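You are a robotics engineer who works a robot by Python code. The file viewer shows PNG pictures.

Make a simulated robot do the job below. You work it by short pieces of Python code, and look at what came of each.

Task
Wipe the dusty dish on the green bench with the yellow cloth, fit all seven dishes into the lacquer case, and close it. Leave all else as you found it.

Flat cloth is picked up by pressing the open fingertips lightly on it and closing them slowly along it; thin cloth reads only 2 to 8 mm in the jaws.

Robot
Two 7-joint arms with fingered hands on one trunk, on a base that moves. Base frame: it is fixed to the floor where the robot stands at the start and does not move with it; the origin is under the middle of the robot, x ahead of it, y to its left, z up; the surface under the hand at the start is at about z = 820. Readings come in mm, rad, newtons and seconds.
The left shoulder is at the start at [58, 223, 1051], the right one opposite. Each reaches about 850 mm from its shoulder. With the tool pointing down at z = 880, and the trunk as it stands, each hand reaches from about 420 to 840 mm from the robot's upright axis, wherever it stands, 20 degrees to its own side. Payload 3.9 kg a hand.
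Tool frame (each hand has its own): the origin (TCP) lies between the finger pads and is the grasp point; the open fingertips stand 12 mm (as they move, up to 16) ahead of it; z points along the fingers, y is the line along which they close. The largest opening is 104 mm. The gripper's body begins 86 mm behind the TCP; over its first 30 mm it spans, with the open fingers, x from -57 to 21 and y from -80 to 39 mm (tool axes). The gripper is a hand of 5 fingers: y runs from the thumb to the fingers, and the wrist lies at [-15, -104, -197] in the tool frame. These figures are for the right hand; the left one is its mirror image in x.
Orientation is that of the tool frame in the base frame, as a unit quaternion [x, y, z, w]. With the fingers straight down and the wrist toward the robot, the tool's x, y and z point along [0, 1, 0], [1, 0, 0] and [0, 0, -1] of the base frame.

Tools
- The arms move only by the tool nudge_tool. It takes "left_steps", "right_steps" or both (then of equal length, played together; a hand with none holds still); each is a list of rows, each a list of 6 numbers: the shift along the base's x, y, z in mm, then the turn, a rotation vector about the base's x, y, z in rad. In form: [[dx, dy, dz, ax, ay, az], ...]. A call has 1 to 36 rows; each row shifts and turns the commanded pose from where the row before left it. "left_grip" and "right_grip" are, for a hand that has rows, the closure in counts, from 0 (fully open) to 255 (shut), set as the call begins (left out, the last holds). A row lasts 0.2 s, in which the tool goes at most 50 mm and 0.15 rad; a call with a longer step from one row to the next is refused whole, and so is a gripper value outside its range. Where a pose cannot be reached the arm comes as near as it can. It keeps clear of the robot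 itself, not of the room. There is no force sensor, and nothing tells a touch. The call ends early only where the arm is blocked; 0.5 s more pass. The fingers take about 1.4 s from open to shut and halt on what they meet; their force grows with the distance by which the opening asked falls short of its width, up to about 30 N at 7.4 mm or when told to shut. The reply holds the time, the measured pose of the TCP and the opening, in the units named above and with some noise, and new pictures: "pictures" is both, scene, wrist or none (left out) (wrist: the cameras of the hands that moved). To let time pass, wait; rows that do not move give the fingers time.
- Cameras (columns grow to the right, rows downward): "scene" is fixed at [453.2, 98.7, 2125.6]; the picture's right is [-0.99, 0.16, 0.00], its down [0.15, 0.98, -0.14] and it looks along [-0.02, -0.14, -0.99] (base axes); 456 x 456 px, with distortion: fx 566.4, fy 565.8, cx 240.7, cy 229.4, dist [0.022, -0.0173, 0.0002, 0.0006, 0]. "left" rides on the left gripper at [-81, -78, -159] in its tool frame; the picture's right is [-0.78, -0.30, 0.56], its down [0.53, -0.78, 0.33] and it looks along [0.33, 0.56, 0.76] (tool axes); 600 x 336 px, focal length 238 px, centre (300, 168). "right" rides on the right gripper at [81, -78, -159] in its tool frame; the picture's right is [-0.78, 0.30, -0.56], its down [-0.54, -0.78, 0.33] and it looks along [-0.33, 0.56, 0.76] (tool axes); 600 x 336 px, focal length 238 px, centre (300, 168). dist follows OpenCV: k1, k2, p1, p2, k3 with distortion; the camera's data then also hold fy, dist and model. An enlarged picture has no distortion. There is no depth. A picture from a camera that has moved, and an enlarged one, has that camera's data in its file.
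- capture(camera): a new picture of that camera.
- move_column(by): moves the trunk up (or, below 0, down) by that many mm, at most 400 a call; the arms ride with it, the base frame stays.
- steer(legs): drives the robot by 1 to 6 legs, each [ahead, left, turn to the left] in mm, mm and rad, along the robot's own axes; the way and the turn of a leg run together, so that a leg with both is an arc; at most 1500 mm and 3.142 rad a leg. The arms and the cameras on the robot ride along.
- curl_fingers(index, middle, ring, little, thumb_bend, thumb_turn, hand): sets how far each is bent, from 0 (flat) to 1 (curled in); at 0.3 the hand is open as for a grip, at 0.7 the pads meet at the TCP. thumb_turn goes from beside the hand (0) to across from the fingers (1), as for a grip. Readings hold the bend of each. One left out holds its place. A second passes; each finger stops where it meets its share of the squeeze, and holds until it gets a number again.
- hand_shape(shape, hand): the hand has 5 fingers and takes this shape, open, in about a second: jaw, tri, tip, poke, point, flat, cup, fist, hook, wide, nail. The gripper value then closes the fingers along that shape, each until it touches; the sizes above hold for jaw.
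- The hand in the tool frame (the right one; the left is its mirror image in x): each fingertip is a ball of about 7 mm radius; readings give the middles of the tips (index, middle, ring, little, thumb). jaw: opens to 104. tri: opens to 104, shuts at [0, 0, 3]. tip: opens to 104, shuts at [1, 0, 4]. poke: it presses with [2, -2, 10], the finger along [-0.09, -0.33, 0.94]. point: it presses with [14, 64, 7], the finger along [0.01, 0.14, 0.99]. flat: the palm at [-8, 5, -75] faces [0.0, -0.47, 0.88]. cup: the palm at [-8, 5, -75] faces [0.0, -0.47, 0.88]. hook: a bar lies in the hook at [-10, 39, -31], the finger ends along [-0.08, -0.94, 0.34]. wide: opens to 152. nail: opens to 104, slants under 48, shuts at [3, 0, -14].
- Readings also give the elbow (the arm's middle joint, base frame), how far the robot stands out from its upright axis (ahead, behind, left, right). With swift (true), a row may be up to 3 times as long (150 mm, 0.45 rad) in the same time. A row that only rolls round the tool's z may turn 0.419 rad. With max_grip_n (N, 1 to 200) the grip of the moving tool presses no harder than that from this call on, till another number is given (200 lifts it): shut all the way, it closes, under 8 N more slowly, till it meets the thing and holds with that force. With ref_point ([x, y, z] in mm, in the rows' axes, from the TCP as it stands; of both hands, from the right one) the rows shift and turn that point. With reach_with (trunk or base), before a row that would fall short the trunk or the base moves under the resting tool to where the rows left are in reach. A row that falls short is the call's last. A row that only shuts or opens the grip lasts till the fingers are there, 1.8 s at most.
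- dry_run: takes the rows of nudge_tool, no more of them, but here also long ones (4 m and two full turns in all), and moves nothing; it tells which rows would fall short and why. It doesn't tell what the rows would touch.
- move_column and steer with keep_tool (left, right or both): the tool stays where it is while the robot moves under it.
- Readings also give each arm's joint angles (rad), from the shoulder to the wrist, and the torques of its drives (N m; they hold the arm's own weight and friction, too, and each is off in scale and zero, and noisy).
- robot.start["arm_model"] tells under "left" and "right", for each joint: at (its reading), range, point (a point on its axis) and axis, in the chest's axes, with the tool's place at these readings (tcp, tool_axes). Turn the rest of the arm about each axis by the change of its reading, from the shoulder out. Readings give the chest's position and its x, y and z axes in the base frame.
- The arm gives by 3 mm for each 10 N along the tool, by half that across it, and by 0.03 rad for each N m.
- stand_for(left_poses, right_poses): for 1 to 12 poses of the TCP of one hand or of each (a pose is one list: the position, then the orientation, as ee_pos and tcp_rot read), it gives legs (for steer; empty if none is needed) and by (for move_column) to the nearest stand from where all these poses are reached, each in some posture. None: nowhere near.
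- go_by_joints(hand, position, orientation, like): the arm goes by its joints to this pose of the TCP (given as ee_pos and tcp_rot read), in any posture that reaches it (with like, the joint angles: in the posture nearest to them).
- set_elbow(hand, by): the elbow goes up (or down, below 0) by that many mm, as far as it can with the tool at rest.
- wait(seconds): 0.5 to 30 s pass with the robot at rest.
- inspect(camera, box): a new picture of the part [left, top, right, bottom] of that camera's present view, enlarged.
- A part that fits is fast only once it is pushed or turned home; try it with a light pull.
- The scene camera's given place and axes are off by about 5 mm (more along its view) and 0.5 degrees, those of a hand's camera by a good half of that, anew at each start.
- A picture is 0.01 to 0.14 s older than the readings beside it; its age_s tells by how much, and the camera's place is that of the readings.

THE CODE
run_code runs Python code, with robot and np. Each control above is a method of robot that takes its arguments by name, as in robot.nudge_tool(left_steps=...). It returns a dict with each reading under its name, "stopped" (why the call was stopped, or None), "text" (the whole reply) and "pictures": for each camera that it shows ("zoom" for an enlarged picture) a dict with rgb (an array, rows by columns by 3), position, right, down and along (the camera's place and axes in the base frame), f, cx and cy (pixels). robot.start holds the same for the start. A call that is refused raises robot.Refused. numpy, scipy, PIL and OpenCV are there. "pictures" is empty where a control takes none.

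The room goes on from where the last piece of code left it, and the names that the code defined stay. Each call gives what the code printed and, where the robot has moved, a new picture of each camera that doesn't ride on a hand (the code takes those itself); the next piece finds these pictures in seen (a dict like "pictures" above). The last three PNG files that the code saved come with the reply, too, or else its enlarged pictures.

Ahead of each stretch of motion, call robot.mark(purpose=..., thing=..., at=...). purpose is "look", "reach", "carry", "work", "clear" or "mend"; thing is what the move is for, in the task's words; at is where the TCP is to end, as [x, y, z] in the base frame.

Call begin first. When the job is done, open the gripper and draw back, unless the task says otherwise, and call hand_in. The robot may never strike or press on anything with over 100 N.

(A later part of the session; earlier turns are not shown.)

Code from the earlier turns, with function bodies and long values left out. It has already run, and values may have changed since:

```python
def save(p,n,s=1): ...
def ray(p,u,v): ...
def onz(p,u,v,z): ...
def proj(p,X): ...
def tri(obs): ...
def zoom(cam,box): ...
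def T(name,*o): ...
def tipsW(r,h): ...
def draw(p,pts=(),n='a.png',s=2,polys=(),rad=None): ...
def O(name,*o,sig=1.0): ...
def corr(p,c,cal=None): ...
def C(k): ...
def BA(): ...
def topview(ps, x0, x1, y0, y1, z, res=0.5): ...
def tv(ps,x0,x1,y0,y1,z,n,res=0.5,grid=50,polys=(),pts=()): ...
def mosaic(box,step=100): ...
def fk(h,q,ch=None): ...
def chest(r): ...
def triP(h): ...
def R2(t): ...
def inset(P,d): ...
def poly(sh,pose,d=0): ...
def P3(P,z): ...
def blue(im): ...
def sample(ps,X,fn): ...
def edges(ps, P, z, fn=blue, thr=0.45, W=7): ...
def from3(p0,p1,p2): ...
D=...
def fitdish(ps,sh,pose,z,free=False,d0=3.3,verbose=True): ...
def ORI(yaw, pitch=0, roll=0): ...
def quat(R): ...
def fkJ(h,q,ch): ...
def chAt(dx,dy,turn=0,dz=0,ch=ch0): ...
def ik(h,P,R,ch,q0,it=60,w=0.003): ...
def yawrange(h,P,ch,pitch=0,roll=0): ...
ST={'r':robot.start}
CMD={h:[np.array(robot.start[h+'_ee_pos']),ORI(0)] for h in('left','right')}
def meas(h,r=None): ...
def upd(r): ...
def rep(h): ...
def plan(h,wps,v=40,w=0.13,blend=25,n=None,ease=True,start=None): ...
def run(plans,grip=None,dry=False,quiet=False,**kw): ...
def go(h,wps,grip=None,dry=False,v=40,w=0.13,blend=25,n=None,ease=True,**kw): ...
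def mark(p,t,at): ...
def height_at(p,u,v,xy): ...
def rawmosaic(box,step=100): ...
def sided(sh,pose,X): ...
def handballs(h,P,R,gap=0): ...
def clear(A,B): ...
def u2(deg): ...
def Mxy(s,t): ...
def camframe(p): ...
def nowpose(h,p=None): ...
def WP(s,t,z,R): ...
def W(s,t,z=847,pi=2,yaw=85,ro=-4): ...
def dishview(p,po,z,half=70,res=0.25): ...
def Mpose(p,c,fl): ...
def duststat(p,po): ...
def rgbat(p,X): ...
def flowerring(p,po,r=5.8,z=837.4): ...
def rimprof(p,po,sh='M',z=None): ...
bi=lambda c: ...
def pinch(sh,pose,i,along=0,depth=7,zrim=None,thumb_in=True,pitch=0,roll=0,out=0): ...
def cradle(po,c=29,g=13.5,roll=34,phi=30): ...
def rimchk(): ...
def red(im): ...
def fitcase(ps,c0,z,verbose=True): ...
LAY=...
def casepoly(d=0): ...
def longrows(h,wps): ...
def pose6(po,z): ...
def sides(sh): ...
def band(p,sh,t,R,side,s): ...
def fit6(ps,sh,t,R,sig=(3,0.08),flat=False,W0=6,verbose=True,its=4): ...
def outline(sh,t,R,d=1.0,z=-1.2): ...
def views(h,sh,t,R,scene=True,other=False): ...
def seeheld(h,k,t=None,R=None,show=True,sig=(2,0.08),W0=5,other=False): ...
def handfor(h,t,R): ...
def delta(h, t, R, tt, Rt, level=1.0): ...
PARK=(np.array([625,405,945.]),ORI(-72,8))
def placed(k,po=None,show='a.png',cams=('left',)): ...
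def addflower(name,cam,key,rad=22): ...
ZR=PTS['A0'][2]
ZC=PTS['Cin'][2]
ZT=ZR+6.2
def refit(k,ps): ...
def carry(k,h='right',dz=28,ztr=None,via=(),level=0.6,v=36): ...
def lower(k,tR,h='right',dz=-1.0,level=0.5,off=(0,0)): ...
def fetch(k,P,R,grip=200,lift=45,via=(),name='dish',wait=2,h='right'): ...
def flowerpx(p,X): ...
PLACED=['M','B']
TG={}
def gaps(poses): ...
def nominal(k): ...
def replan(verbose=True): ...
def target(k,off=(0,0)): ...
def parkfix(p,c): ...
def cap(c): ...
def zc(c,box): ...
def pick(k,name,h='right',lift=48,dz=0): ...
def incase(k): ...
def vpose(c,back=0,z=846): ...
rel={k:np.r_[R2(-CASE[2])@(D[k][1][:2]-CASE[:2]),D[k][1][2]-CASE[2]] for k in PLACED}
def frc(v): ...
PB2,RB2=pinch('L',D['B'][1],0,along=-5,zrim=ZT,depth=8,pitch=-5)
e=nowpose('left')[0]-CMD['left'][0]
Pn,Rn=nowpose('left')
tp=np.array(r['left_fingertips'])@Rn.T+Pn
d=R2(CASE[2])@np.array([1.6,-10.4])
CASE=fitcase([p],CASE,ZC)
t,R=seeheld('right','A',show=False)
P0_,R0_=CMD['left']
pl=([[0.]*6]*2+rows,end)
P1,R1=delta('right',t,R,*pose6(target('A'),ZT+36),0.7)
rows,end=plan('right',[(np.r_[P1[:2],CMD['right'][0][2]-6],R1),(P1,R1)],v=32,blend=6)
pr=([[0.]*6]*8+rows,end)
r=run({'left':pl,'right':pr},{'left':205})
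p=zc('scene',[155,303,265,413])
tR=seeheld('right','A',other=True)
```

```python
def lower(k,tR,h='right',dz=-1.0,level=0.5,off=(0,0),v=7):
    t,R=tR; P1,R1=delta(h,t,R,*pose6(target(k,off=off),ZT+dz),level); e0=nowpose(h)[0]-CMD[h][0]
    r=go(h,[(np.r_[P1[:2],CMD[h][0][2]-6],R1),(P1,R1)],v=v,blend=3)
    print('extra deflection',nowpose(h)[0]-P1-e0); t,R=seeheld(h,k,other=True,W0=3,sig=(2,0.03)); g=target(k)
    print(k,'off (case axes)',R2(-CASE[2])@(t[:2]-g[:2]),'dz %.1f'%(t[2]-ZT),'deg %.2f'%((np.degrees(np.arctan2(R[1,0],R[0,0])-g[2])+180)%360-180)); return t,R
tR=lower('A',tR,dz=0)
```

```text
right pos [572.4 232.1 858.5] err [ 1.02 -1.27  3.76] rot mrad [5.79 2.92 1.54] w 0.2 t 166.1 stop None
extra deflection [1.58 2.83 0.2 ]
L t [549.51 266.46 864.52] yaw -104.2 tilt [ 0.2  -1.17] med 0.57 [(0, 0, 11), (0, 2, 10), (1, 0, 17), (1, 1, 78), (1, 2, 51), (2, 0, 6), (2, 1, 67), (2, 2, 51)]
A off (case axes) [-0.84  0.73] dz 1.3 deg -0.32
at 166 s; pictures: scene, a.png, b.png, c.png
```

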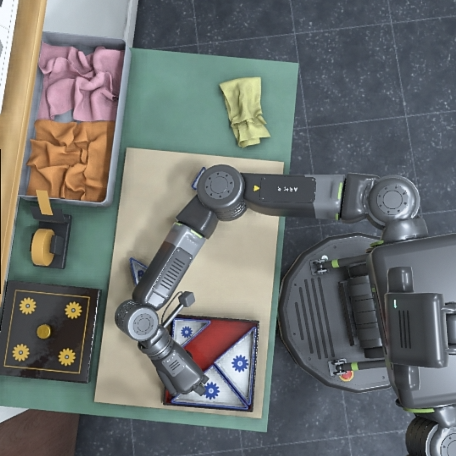

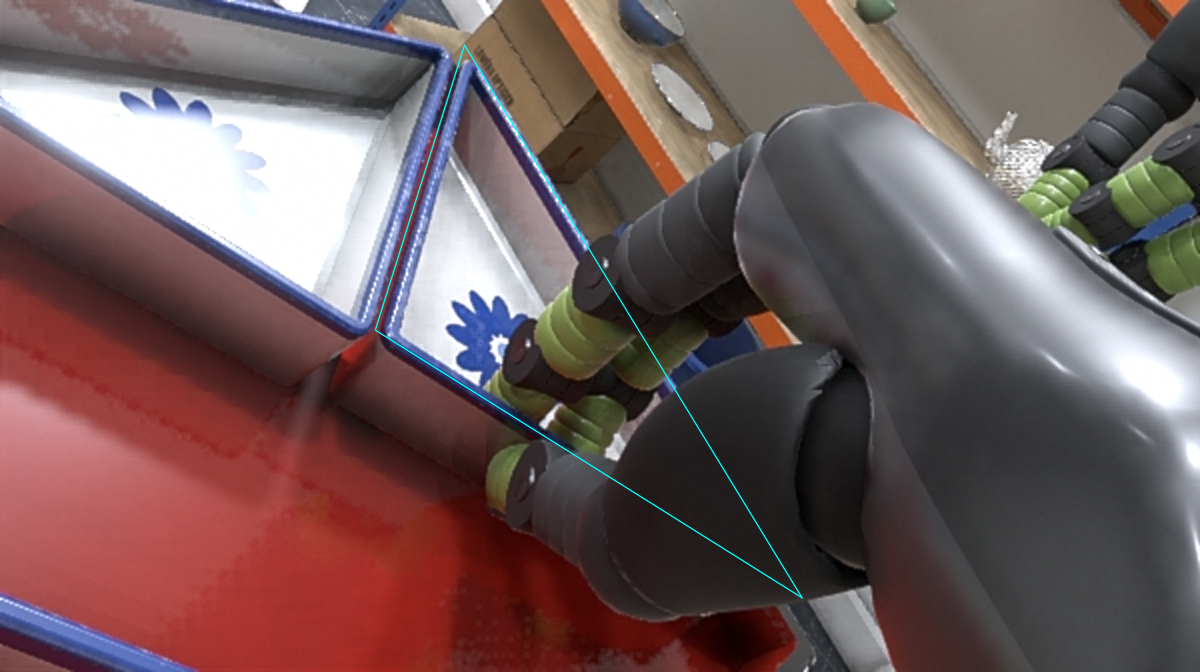

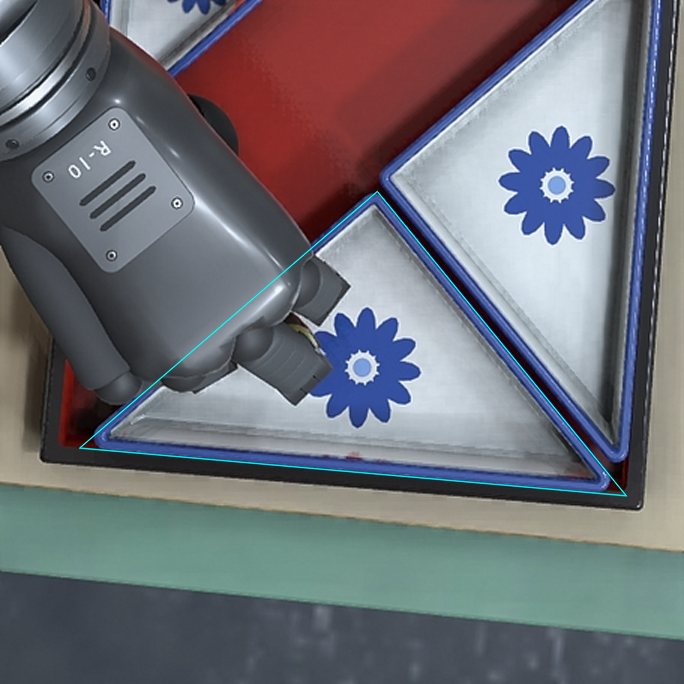

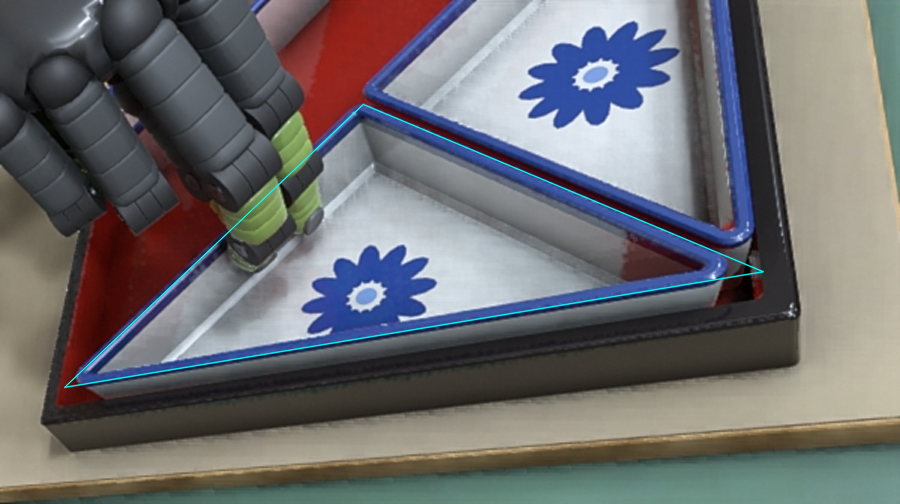

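```python
def survey(show='a.png'):
    global CASE
    p=zc('scene',[155,303,265,413]); c=fitcase([p],CASE,ZC); 
    if np.abs(c[:2]-CASE[:2]).max()<3 and abs(c[3]-91.8)<0.4: CASE=np.r_[c[:3],91.8]
    for k in PLACED:
        t,R=fit6([p],D[k][0],*pose6(D[k][1],ZT),flat=True,W0=1.3,verbose=False); D[k]=(D[k][0],np.r_[t[:2],np.arctan2(R[1,0],R[0,0])])
        a,b=incase(k); print(k,a-np.array(LAY[k][1]),'%.2f'%((b-LAY[k][2]+180)%360-180),end=' | ')
    print(); replan(); draw(p,[],show,polys=[P3(poly(LAY[k][0],TG[k],1),ZT-1.2) for k in LAY])
D['A']=('L',np.r_[tR[0][:2],np.arctan2(tR[1][1,0],tR[1][0,0])]); PLACED.append('A')
PP,RP=pinch('P',D['P'][1],2,along=5,depth=7.5,pitch=-4); print(PP,np.degrees(np.arctan2(RP[1,1],RP[0,1])))
fetch('P',PP,RP,grip=207,name='slanted dish')
survey()
```

```text
[534.32 -92.69 852.85] 82.6898084322718
18 rows: every row is in reach
right fingertips at the last pose, as now bent (base frame): [[526.0, -87.0, 849.0], [544.0, -88.0, 850.0], [559.0, -96.0, 919.0], [571.0, -99.0, 924.0], [534.0, -100.0, 851.0]]
right pos [532.9 -93.  853.2] err [-1.42 -0.31  1.35] rot mrad [1.86 3.49 1.25] w 18.3 t 171.5 stop None
[282.6, -346.3, 1048.5] [1.703, 1.19, -1.496, 1.82, 2.004, -1.227, -0.88]
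off [-1.63  1.07 -0.34]
[525.79 -73.69 847.72] [ 59.56  55.78 -14.56   7.86]
[542.95 -76.61 847.36] [ 58.84  42.97 -13.84  20.67]
[ 530.03 -110.04  851.56] [24.04 24.42 20.96 39.22]
P t [ 517.11 -109.89  857.06] yaw -7.0 tilt [0. 0.] med 0.56 [(0, 0, 34), (0, 2, 17), (0, 3, 20)]
   expected [ 517.92 -110.04]
case [538.69 205.5 ] ang -13.87 half 91.77 rms 0.01 [31  3  1 57]
M [ 1.26 -0.01] 0.79 | B [-2.25 -1.02] -0.12 | A [-3.14  2.16] -0.40 | 
B-wall 0.7/0.4 B-S1 3.3/3.1 B-P 3.3/3.1 A-S2 3.4/3.0 A-Q 4.3/3.9 A-wall 1.2/0.1 A-B 4.0/3.4 M-wall 1.3/2.2 M-Q 3.9/4.5 M-P 3.0/3.5 M-wall 2.1/3.1 S2-wall 2.1/2.1 Q-S2 3.1/3.2 Q-S1 3.2/3.2 P-wall 2.0/2.2 P-S1 2.9/2.9
at 172 s; pictures: scene, b.png, a.png
```

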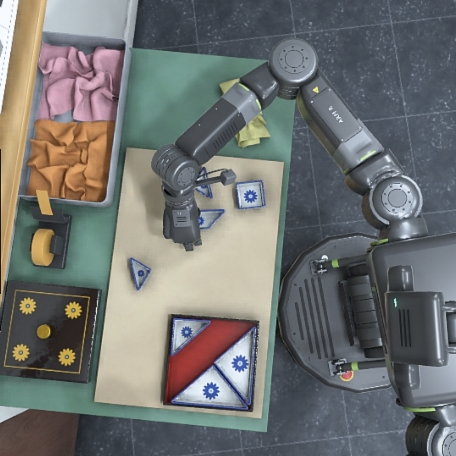

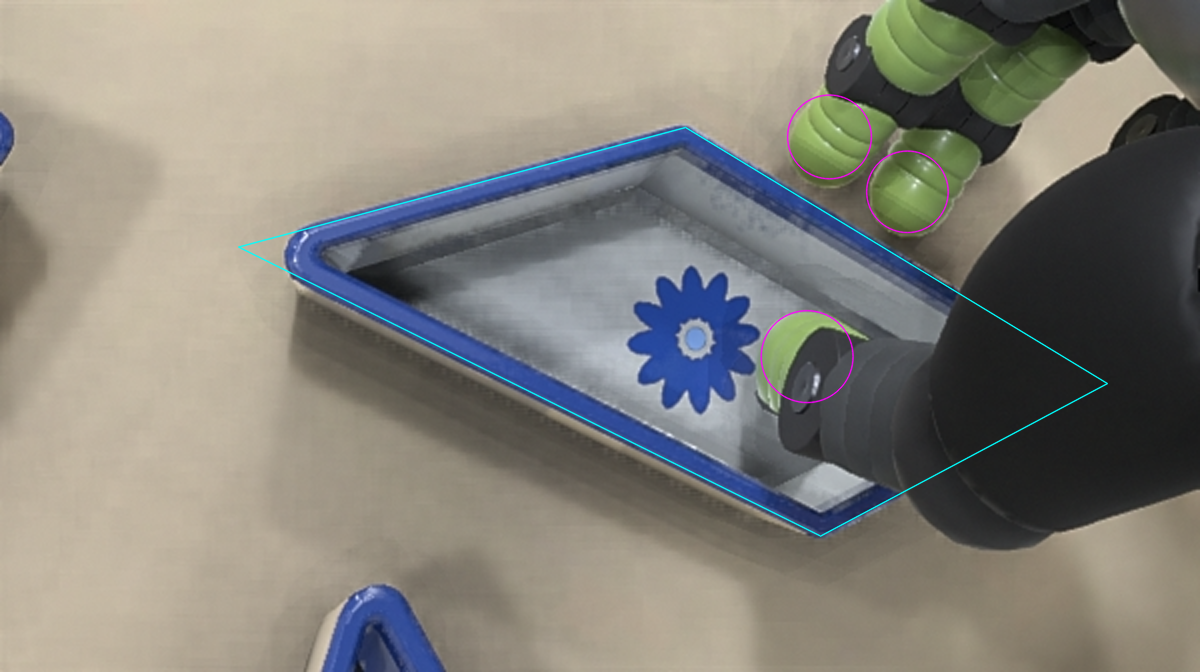

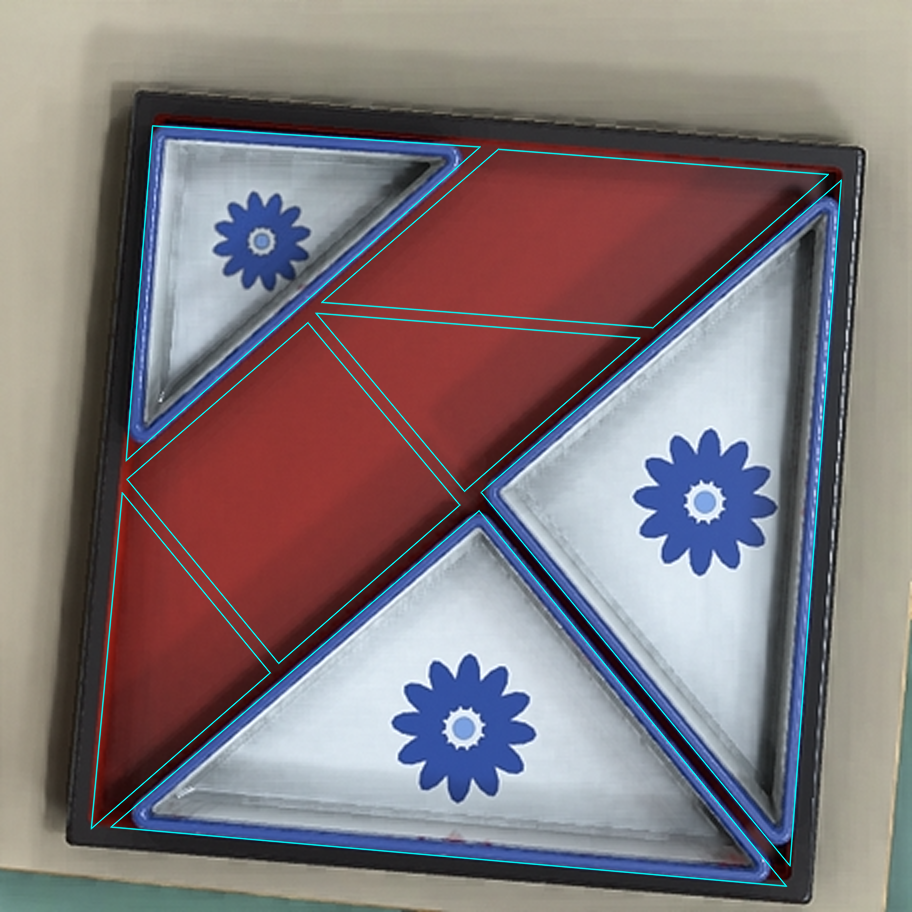

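```python
def pickcarry(k,name,h='right',dz=0,hover=40,via=()):
    r=upd(robot.nudge_tool(**{h+'_steps':[[0,0,dz,0,0,0]]+[[0]*6]*2,h+'_grip':255},max_grip_n=200)); CMD[h][0]=CMD[h][0]+[0,0,dz]; print(r[h+'_fingertips'][:2],r[h+'_fingertips'][4])
    t,R=seeheld(h,k,*pose6(D[k][1],ZR),show=False,sig=(1.0,0.01))
    P0_,R0_=CMD[h]; P1,R1=delta(h,t,R,*pose6(target(k),ZT+hover),0); zt=P1[2]+24
    mark('carry',name,P1-[0,0,hover])
    p1=plan(h,[(P0_+[0,0,30],R0_)],v=14,ease=False)
    p2=plan(h,[(np.r_[P0_[:2],zt],R0_)]+[(np.r_[xy,zt],Rv) for xy,Rv in via]+[(np.r_[P1[:2],zt],R1),(P1,R1)],v=36,w=0.125,blend=14,start=p1[1])
    pl=(p1[0]+p2[0],p2[1]); res=run({h:pl},dry=True)
    if 'every row' not in res['text']: return None
    r=run({h:pl}); print(r[h+'_fingertips'][:2],r[h+'_fingertips'][4],r[h+'_elbow'],r[h+'_joint angles'])
    t,R=seeheld(h,k,other=True,sig=(2,0.12),W0=6); g=target(k); print('target',g[:2],np.degrees(g[2]).round(1),ZT+hover,'hand off',nowpose(h)[0]-CMD[h][0]); return t,R
tR=pickcarry('P','slanted dish',dz=-1)
```

```text
[[8.3, 5.5, 3.6], [-9.2, 5.7, 4.1]] [0.3, -8.0, 2.9]
P t [ 517.01 -111.75  858.34] yaw -7.5 tilt [-0.04 -1.11] med 0.39 [(0, 0, 34), (0, 1, 7), (0, 2, 11), (0, 3, 20), (1, 0, 27), (1, 2, 5), (1, 3, 20)]
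14 rows: every row is in reach
right fingertips at the last pose, as now bent (base frame): [[513.0, 169.0, 893.0], [529.0, 165.0, 893.0], [543.0, 153.0, 954.0], [553.0, 150.0, 960.0], [517.0, 154.0, 895.0]]
right pos [519.6 162.2 899.1] err [0.2  0.29 3.34] rot mrad [ 3.32 -0.43  5.33] w 0.0 t 176.7 stop None
[[8.3, 5.5, 3.6], [-9.2, 5.7, 4.1]] [-0.5, -6.8, 2.5] [419.0, -217.7, 1090.3] [1.89, 0.606, -1.571, 1.925, 1.724, -1.028, -0.019]
P t [500.76 146.51 904.53] yaw -13.5 tilt [-1.12 -0.58] med 0.45 [(0, 0, 34), (0, 1, 4), (0, 2, 11), (0, 3, 20), (1, 0, 29), (1, 2, 4), (1, 3, 15), (2, 2, 8)]
target [500.12 144.84] -13.7 903.2554548483936 hand off [-0.85  1.21  3.25]
at 177 s; pictures: scene, a.png, b.png, c.png
```

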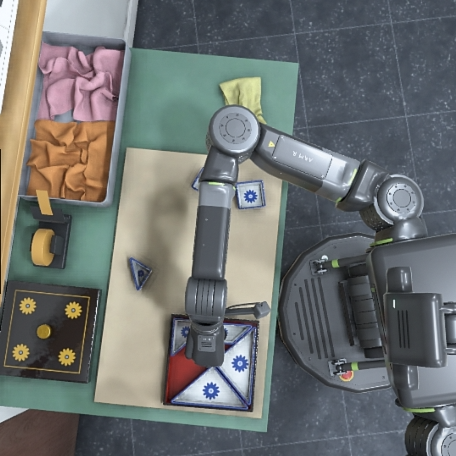

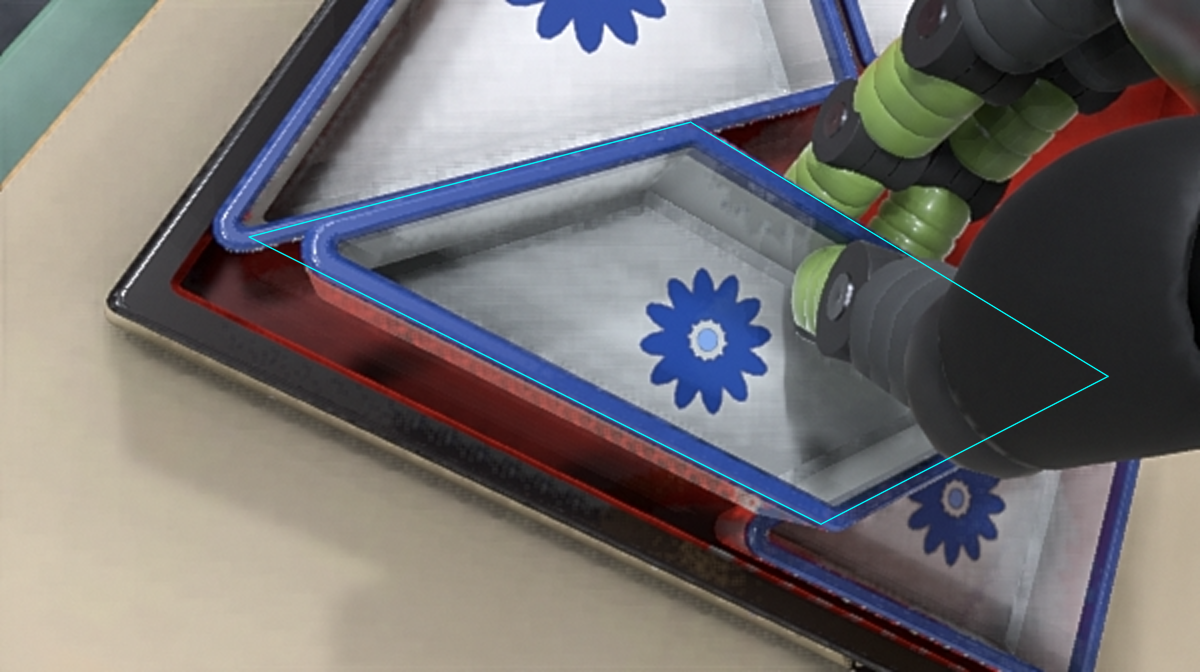

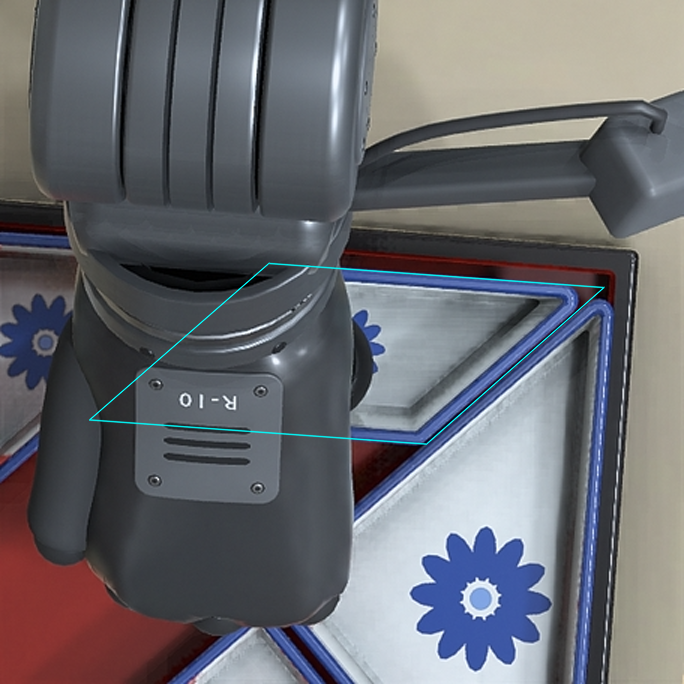

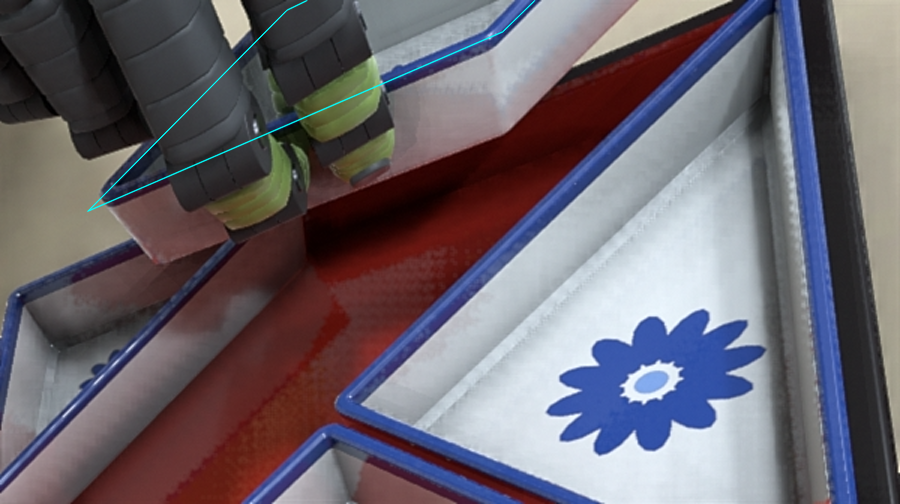

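```python
tR=lower('P',tR,dz=-0.3)
```

```text
right pos [519.4 160.3 857.3] err [0.67 0.17 3.37] rot mrad [-0.5   0.62  0.61] w 0.0 t 178.7 stop None
extra deflection [ 0.72 -0.88  0.  ]
P t [501.17 143.93 862.68] yaw -13.4 tilt [ 3.12 -4.59] med 0.37 [(0, 0, 34), (0, 2, 11), (0, 3, 20), (1, 0, 29), (1, 2, 4), (1, 3, 20), (2, 2, 3), (2, 3, 16)]
P off (case axes) [ 1.23 -0.64] dz -0.6 deg 0.30
at 179 s; pictures: scene, a.png, b.png, c.png
```

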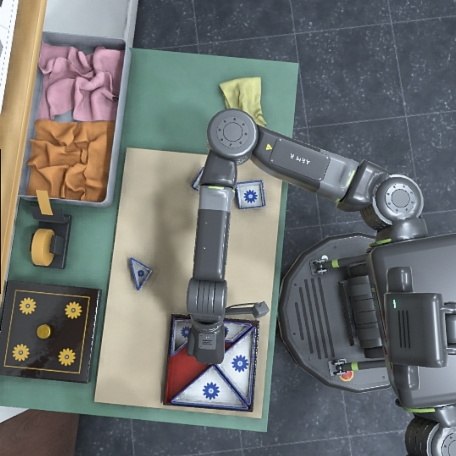

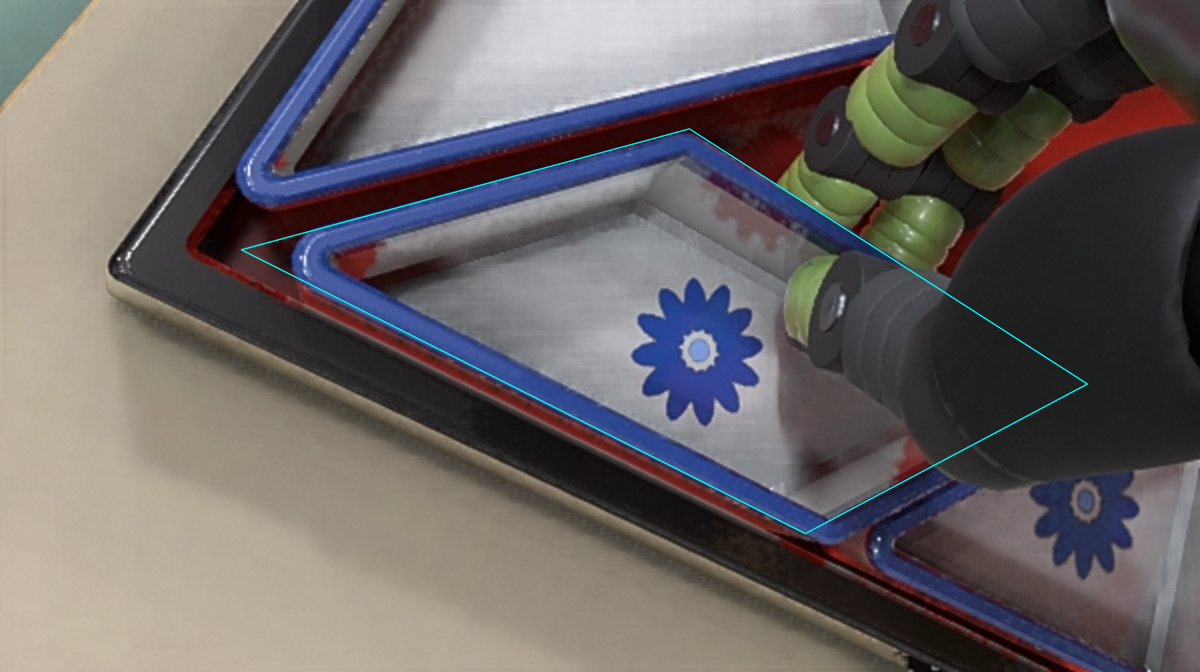

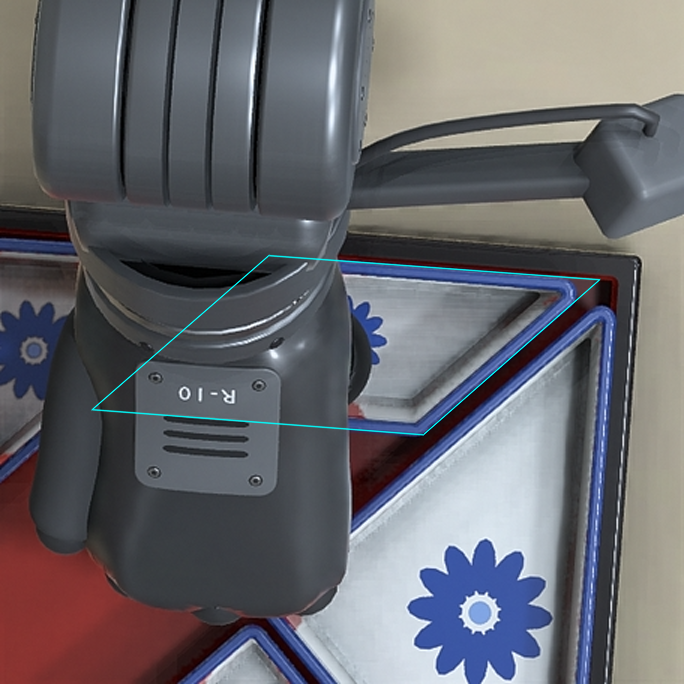

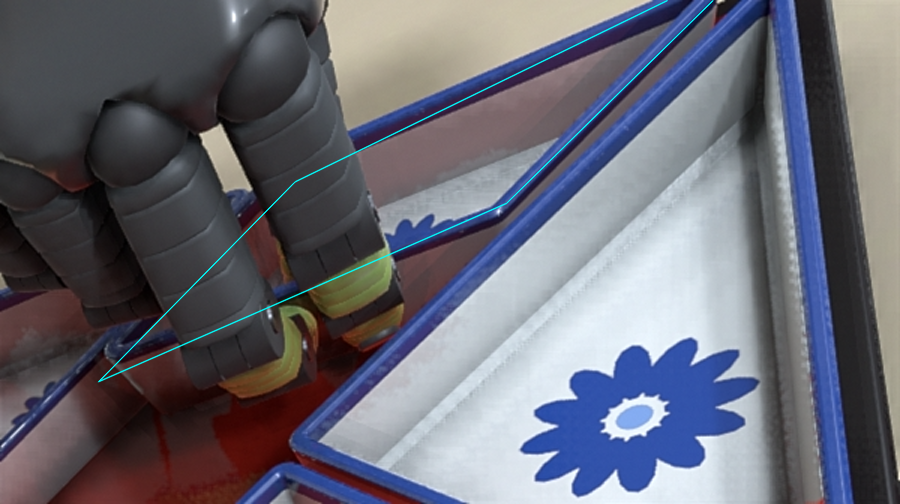

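```python
D['P']=('P',np.r_[tR[0][:2],np.arctan2(tR[1][1,0],tR[1][0,0])]); PLACED.append('P')
PS,RS=pinch('S',D['S1'][1],2,along=10,depth=7.5,pitch=-4,out=0.5); print(PS,np.degrees(np.arctan2(RS[1,1],RS[0,1])))
def fetch(k,P,R,grip=200,lift=45,via=(),name='dish',wait=2,h='right',stop=0):
    P0_,R0_=CMD[h]
    r1,e1=plan(h,[(P0_+[0,0,lift*0.55],R0_)],v=12,ease=False)
    wp=[(P0_+[0,0,lift+8]+0.03*(P-P0_),R0_)]+list(via)+[(P+[0,0,62]+0.03*(P0_-P),R),(P+[0,0,max(22,stop)],R)]
    r2,e2=plan(h,wp,v=40,w=0.135,blend=18,start=e1,ease=bool(stop)); r3,e3=([],e2) if stop else plan(h,[(P+[0,0,-1],R)],v=12,start=e2)
    pl=([[0.]*6]*wait+r1+r2+r3,e3); res=run({h:pl},dry=True)
    if 'every row' not in res['text']: return
    mark('reach',name,P); r=run({h:pl},{h:grip}); look(k,P,h)
def look(k,P,h='right'):
    r=ST['r']; print(r[h+'_elbow'],r[h+'_joint angles'])
    Pn,Rn=nowpose(h); tp=np.array(r[h+'_fingertips'])@Rn.T+Pn; print('off',Pn-P)
    for t in tp[[0,1,4]]: print(t,sided(*D[k],t))
    p=views(h,D[k][0],*pose6(D[k][1],ZR),scene=False); fit6(p,D[k][0],*pose6(D[k][1],ZR+0.7),flat=True); print('   expected',D[k][1][:2]); draw(p[0],tp[[0,1,4]],'b.png',rad=7,polys=[P3(poly(*D[k],1),ZR-1.2)])
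fetch('S1',PS,RS,grip=224,name='first small dish',stop=26)
survey()
```

```text
[ 510.55 -200.67  852.85] -39.8229199715355
24 rows: every row is in reach
right fingertips at the last pose, as now bent (base frame): [[519.0, -198.0, 876.0], [509.0, -212.0, 876.0], [494.0, -221.0, 947.0], [486.0, -229.0, 951.0], [504.0, -198.0, 879.0]]
right pos [ 510.5 -201.9  880.5] err [-0.05 -1.23  1.65] rot mrad [2.61 1.34 9.43] w 12.2 t 185.5 stop None
[212.2, -367.4, 1065.4] [1.979, 1.398, -1.703, 2.238, 1.091, -1.595, 1.506]
off [ 1.52 -2.27 27.2 ]
[ 528.57 -204.58  874.91] [ 10.85  46.97 -13.63]
[ 517.46 -218.09  874.79] [ 28.35  34.68 -13.75]
[ 501.03 -193.99  877.3 ] [20.36 20.49 14.3 ]
S t [ 496.12 -189.05  857.76] yaw 5.3 tilt [0. 0.] med 0.38 [(0, 0, 18), (0, 1, 19), (0, 2, 5)]
   expected [ 495.17 -190.22]
case [538.69 205.5 ] ang -13.88 half 91.75 rms 0.01 [31  3  1 22]
M [ 1.77 -0.39] 1.31 | B [-2.54 -0.86] 0.07 | A [-3.14  2.16] -0.39 | P [ 0.49 -2.21] 0.55 | 
B-wall 0.2/0.4 B-S1 3.7/3.4 B-P 5.6/5.1 A-S2 3.7/3.4 A-Q 4.6/4.0 A-wall 1.2/0.1 A-B 4.3/3.4 M-wall 0.6/2.2 M-Q 3.9/4.8 M-P 2.3/3.0 M-wall 1.3/2.9 S2-wall 2.4/2.5 Q-S2 3.4/3.7 Q-S1 3.6/3.5 P-wall 0.0/0.7 P-S1 3.2/3.3
at 185 s; pictures: scene, b.png, a.png
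```

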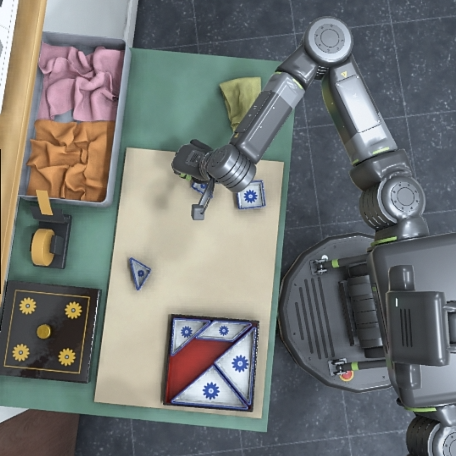

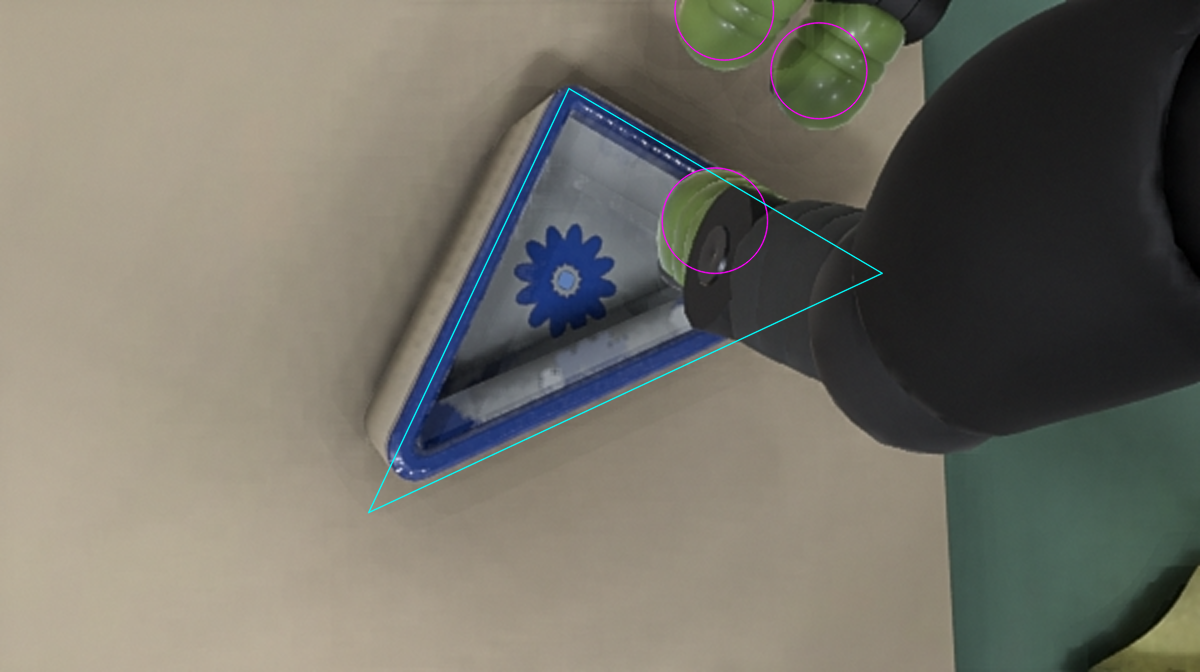

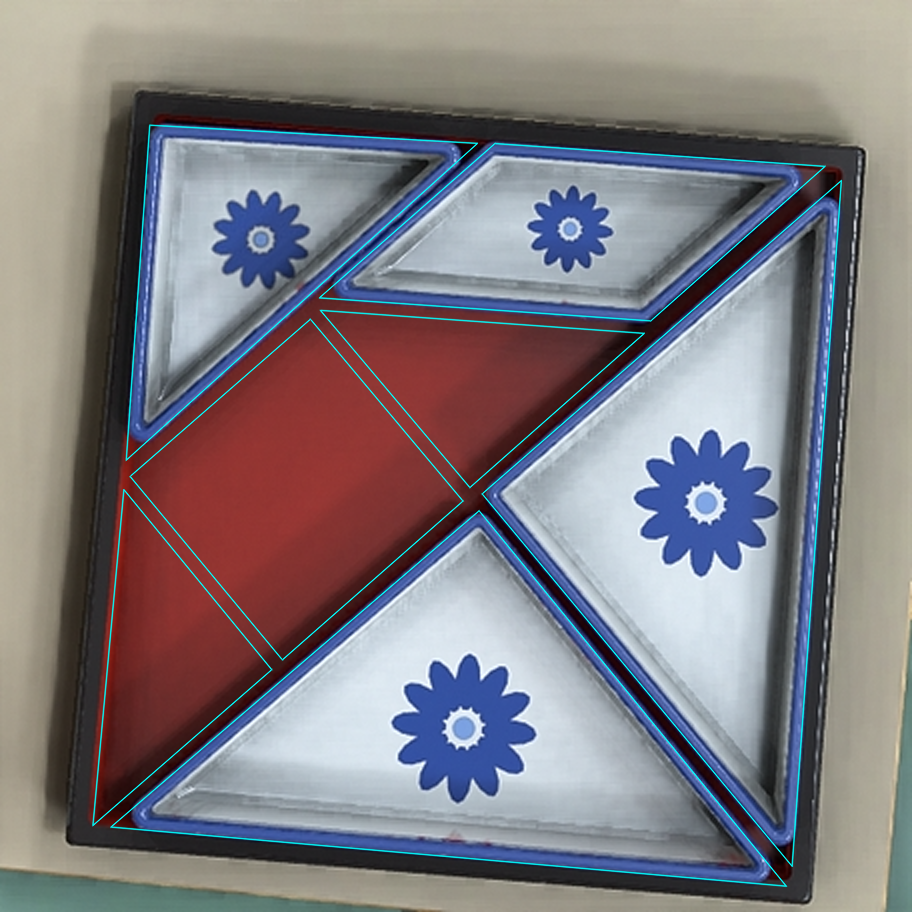

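```python
def down(k,P,h='right',shift=(0,0)):
    e=nowpose(h)[0]-CMD[h][0]; e[2]=min(e[2],2)
    r=go(h,[(P-e*[.7,.7,1]+np.r_[shift,0],None)],v=10); look(k,P,h)
down('S1',PS,shift=(0.5,0.6))
tR=pickcarry('S1','first small dish',hover=36)
```

```text
right pos [ 509.5 -199.6  854. ] err [-0.49 -1.12  2.35] rot mrad [2.61 1.34 9.43] w 12.2 t 186.7 stop None
[211.5, -367.9, 1061.6] [1.916, 1.398, -1.733, 2.251, 1.026, -1.546, 1.55]
off [0.46 0.48 0.77]
[ 527.52 -201.83  848.51] [  9.41  46.17 -11.07]
[ 516.4  -215.35  848.37] [ 26.91  33.88 -11.19]
[ 499.97 -191.24  850.86] [18.92 19.69 16.87]
S t [ 495.95 -188.55  857.76] yaw 5.4 tilt [0. 0.] med 0.26 [(0, 0, 18), (0, 1, 12), (0, 2, 3)]
   expected [ 495.17 -190.22]
[[9.0, 5.7, 3.9], [-9.3, 5.6, 4.0]] [-0.3, -7.2, 2.2]
S t [ 494.88 -188.82  857.04] yaw 3.2 tilt [0.07 0.01] med 0.32 [(0, 0, 18), (0, 1, 19), (1, 0, 14)]
18 rows: every row is in reach
right fingertips at the last pose, as now bent (base frame): [[544.0, 197.0, 891.0], [553.0, 182.0, 891.0], [556.0, 165.0, 958.0], [563.0, 155.0, 964.0], [539.0, 182.0, 894.0]]
right pos [545.2 185.4 896. ] err [ 0.69 -2.08  2.14] rot mrad [7.34 1.85 3.01] w 0.1 t 193.3 stop None
[[8.2, 5.5, 4.4], [-9.3, 5.6, 4.0]] [-0.3, -7.2, 2.2] [433.5, -181.8, 1112.0] [1.939, 0.471, -1.634, 1.972, 1.267, -1.183, 1.011]
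S t [528.3  174.29 902.22] yaw 76.8 tilt [ 2.7 -1.3] med 0.34 [(0, 0, 20), (0, 1, 22), (2, 0, 13), (2, 1, 13)]
target [530.93 175.76] 76.6 899.2554548483936 hand off [ 1.   -2.1   1.14]
at 193 s; pictures: scene, a.png, b.png, c.png
```

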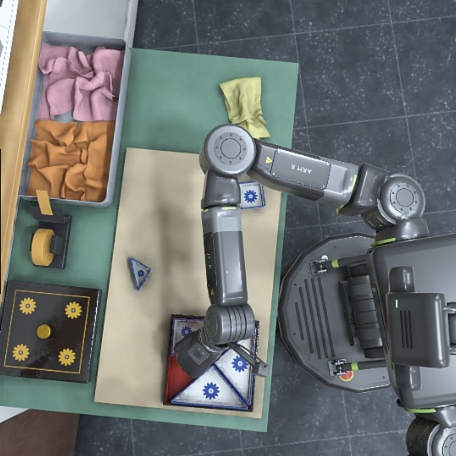

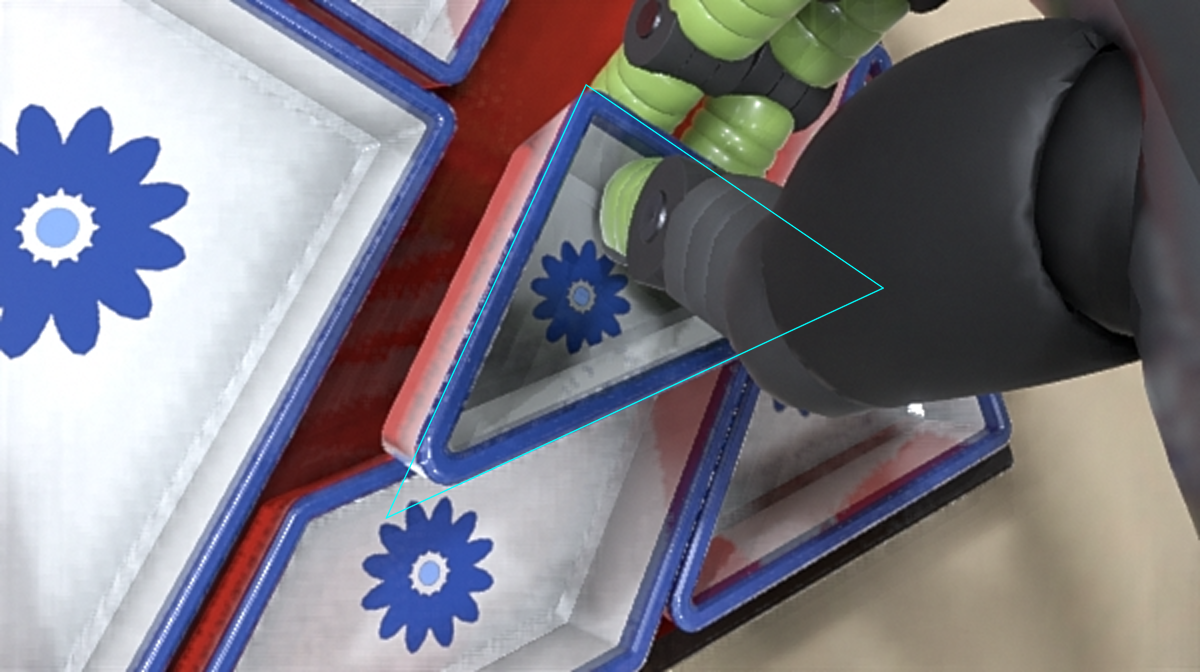

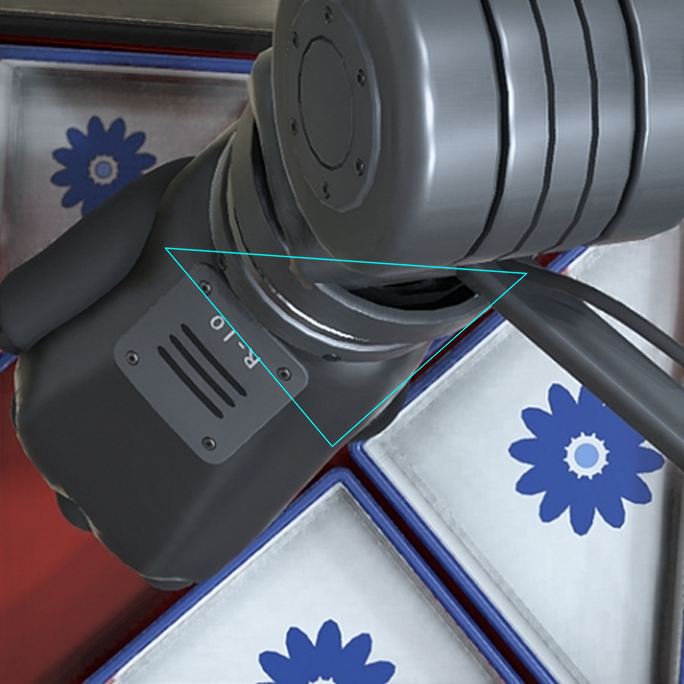

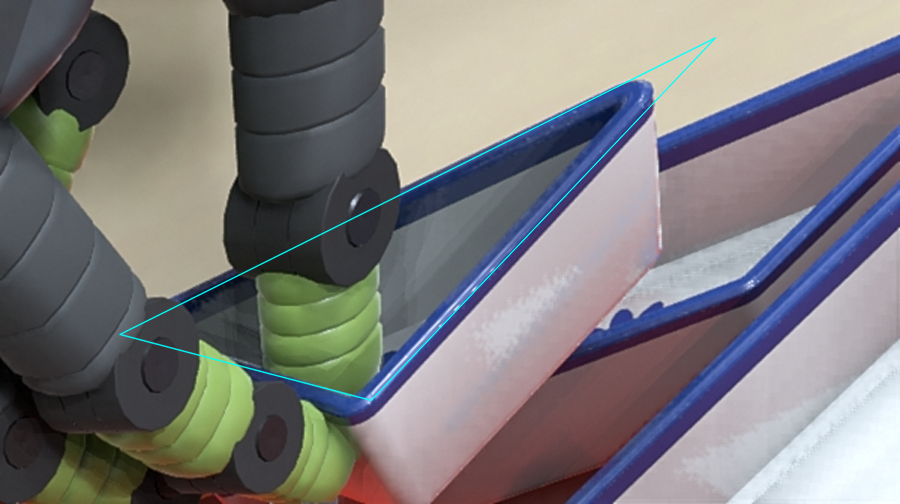

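```python
def relmeasure(k,zheld,near,h='right',guess=None):
    full=zc(h,[40,40,440,336]); offs=[]
    for m in near:
        sh=D[m][0]; t0,R0_=pose6(D[m][1],ZT+0.7); t,R=fit6([full],sh,t0,R0_,flat=True,W0=1.5,sig=(3,0.002),verbose=True); offs.append(t[:2]-t0[:2])
    offs=np.array(offs); print('camera bias',offs.tolist() and np.round(offs,1).tolist()); b=np.median(offs,0)
    t,R=guess; sh=D[k][0]; yaw=np.arctan2(R[1,0],R[0,0]); p=views(h,sh,t,R,scene=False)
    t,R=fit6(p,sh,*pose6([t[0],t[1],yaw],zheld+0.7),flat=True,W0=3); t=t-np.r_[b,0.7]; g=target(k)
    print(k,'off (case axes)',R2(-CASE[2])@(t[:2]-g[:2]),'deg %.2f'%((np.degrees(np.arctan2(R[1,0],R[0,0])-g[2])+180)%360-180)); 
    draw(full,[],'a.png',polys=[outline(D[m][0],*pose6(D[m][1],ZT)) for m in near]); return t,R
zpick=PS[2]+0.77
tR2=relmeasure('S1',ZR+nowpose('right')[0][2]-zpick,['B','P','M'],guess=tR)
```

```text
L t [476.06 220.12 863.96] yaw -13.8 tilt [0. 0.] med 0.89 [(0, 0, 51), (0, 1, 64), (0, 2, 27)]
P t [501.43 141.64 863.96] yaw -16.2 tilt [0. 0.] med 0.94 [(0, 0, 18), (0, 1, 12), (0, 2, 26), (0, 3, 13)]
M t [580.56 132.09 863.96] yaw -57.6 tilt [0. 0.] med 1.09 [(0, 1, 4), (0, 2, 15)]
camera bias [[-1.7, 0.5], [0.8, -1.5], [-3.6, 0.0]]
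S t [529.42 173.44 899.14] yaw 77.5 tilt [0. 0.] med 0.32 [(0, 0, 20), (0, 1, 21)]
S1 off (case axes) [ 0.74 -2.23] deg 0.90
at 193 s; pictures: a.png
```

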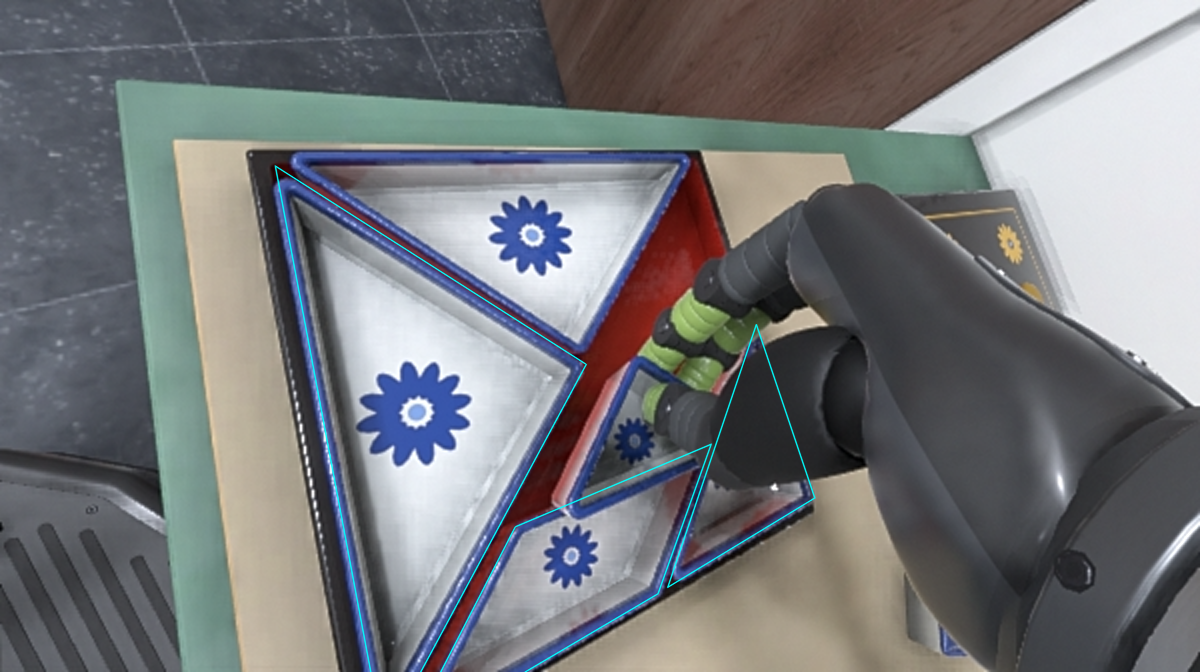

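```python
def flowerxy(cam,X):
    q=proj(cap(cam),X)
    p=zc(cam,[q[0]-38,q[1]-38,q[0]+38,q[1]+38] if cam=='scene' else [q[0]-50,q[1]-28,q[0]+50,q[1]+28]); c,_=flowerpx(p,X); return onz(p,c[0],c[1],X[2])[:2]
def relmeasure(k,zheld,near,h='right',guess=None):
    offs=np.array([flowerxy(h,np.r_[D[m][1][:2],ZT-19.2])-D[m][1][:2] for m in near]); print('camera bias',np.round(offs,1).tolist()); b=offs.mean(0)
    t,R=guess; sh=D[k][0]; yaw=np.arctan2(R[1,0],R[0,0]); p=views(h,sh,t,R,scene=False)
    t,R=fit6(p,sh,*pose6([t[0],t[1],yaw],zheld+0.7),flat=True,W0=3)
    try: print('held flower',flowerxy(h,np.r_[t[:2],zheld-19.2]))
    except Exception as ex: print('no flower')
    t=t-np.r_[b,0.7]; g=target(k)
    print(k,'off (case axes)',R2(-CASE[2])@(t[:2]-g[:2]),'deg %.2f'%((np.degrees(np.arctan2(R[1,0],R[0,0])-g[2])+180)%360-180)); return t,R
tR2=relmeasure('S1',ZR+nowpose('right')[0][2]-zpick,['B','P','A'],guess=tR); print(tR2[0])
```

```text
camera bias [[-1.3, -0.2], [-0.0, 0.2], [-1.8, -0.4]]
S t [529.42 173.45 899.14] yaw 77.5 tilt [0. 0.] med 0.30 [(0, 0, 20), (0, 1, 21)]
held flower [529.62 173.24]
S1 off (case axes) [ 0.07 -2.24] deg 0.90
[530.46 173.57 898.44]
at 193 s; pictures: 486_zoom.png, 488_zoom.png, 490_zoom.png
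```

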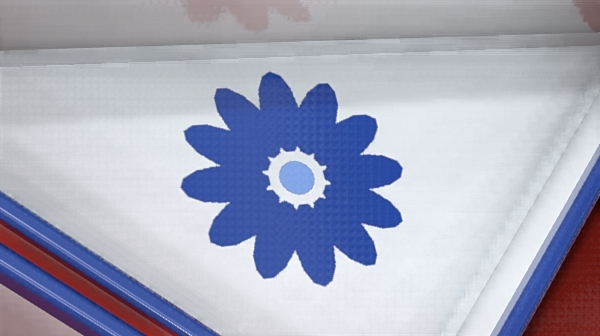

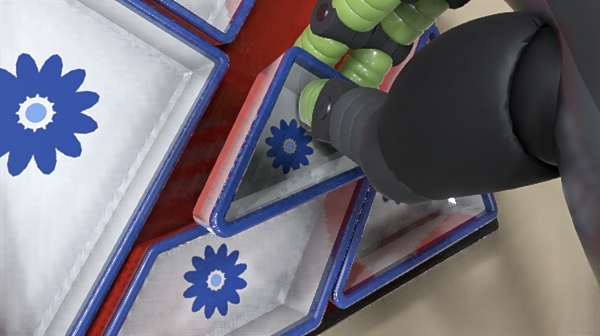

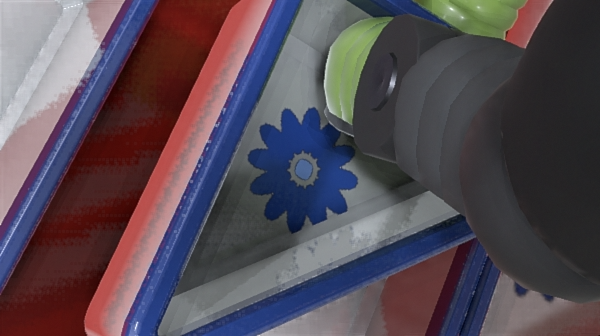

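```python
def lower2(k,tR,h='right',dz=-0.8,off=(0,0),v=7,near=('B','P','A')):
    t,R=tR; P1,R1=delta(h,t,R,*pose6(target(k,off=off),ZT+dz),0); Pn=nowpose(h)[0]; e0=Pn-CMD[h][0]
    r=go(h,[(np.r_[P1[:2],CMD[h][0][2]-6],R1),(P1,R1)],v=v,blend=3); Pn2=nowpose(h)[0]; z=t[2]+Pn2[2]-Pn[2]
    print('extra deflection',Pn2-P1-e0,'dish top %.1f'%z); t,R=relmeasure(k,max(z,ZT),near,guess=pose6(target(k,off=off),z))
    save(zoom(h,[130,100,430,310]),'a.png',2); save(zoom('left',[340,0,580,170]),'b.png',2); return t,R
tR=lower2('S1',tR2)
```

```text
right pos [545.5 188.3 861. ] err [ 0.31 -1.15  3.12] rot mrad [2.48 6.1  0.02] w 0.1 t 194.9 stop None
extra deflection [-0.86  1.75  0.45] dish top 862.9
camera bias [[-1.5, 0.9], [-0.5, 1.3], [-1.9, 0.7]]
S t [528.85 177.36 863.96] yaw 76.3 tilt [0. 0.] med 0.37 [(0, 0, 20), (0, 1, 20)]
held flower [529.04 177.26]
S1 off (case axes) [-0.91  0.42] deg -0.24
at 195 s; pictures: scene, a.png, b.png
```

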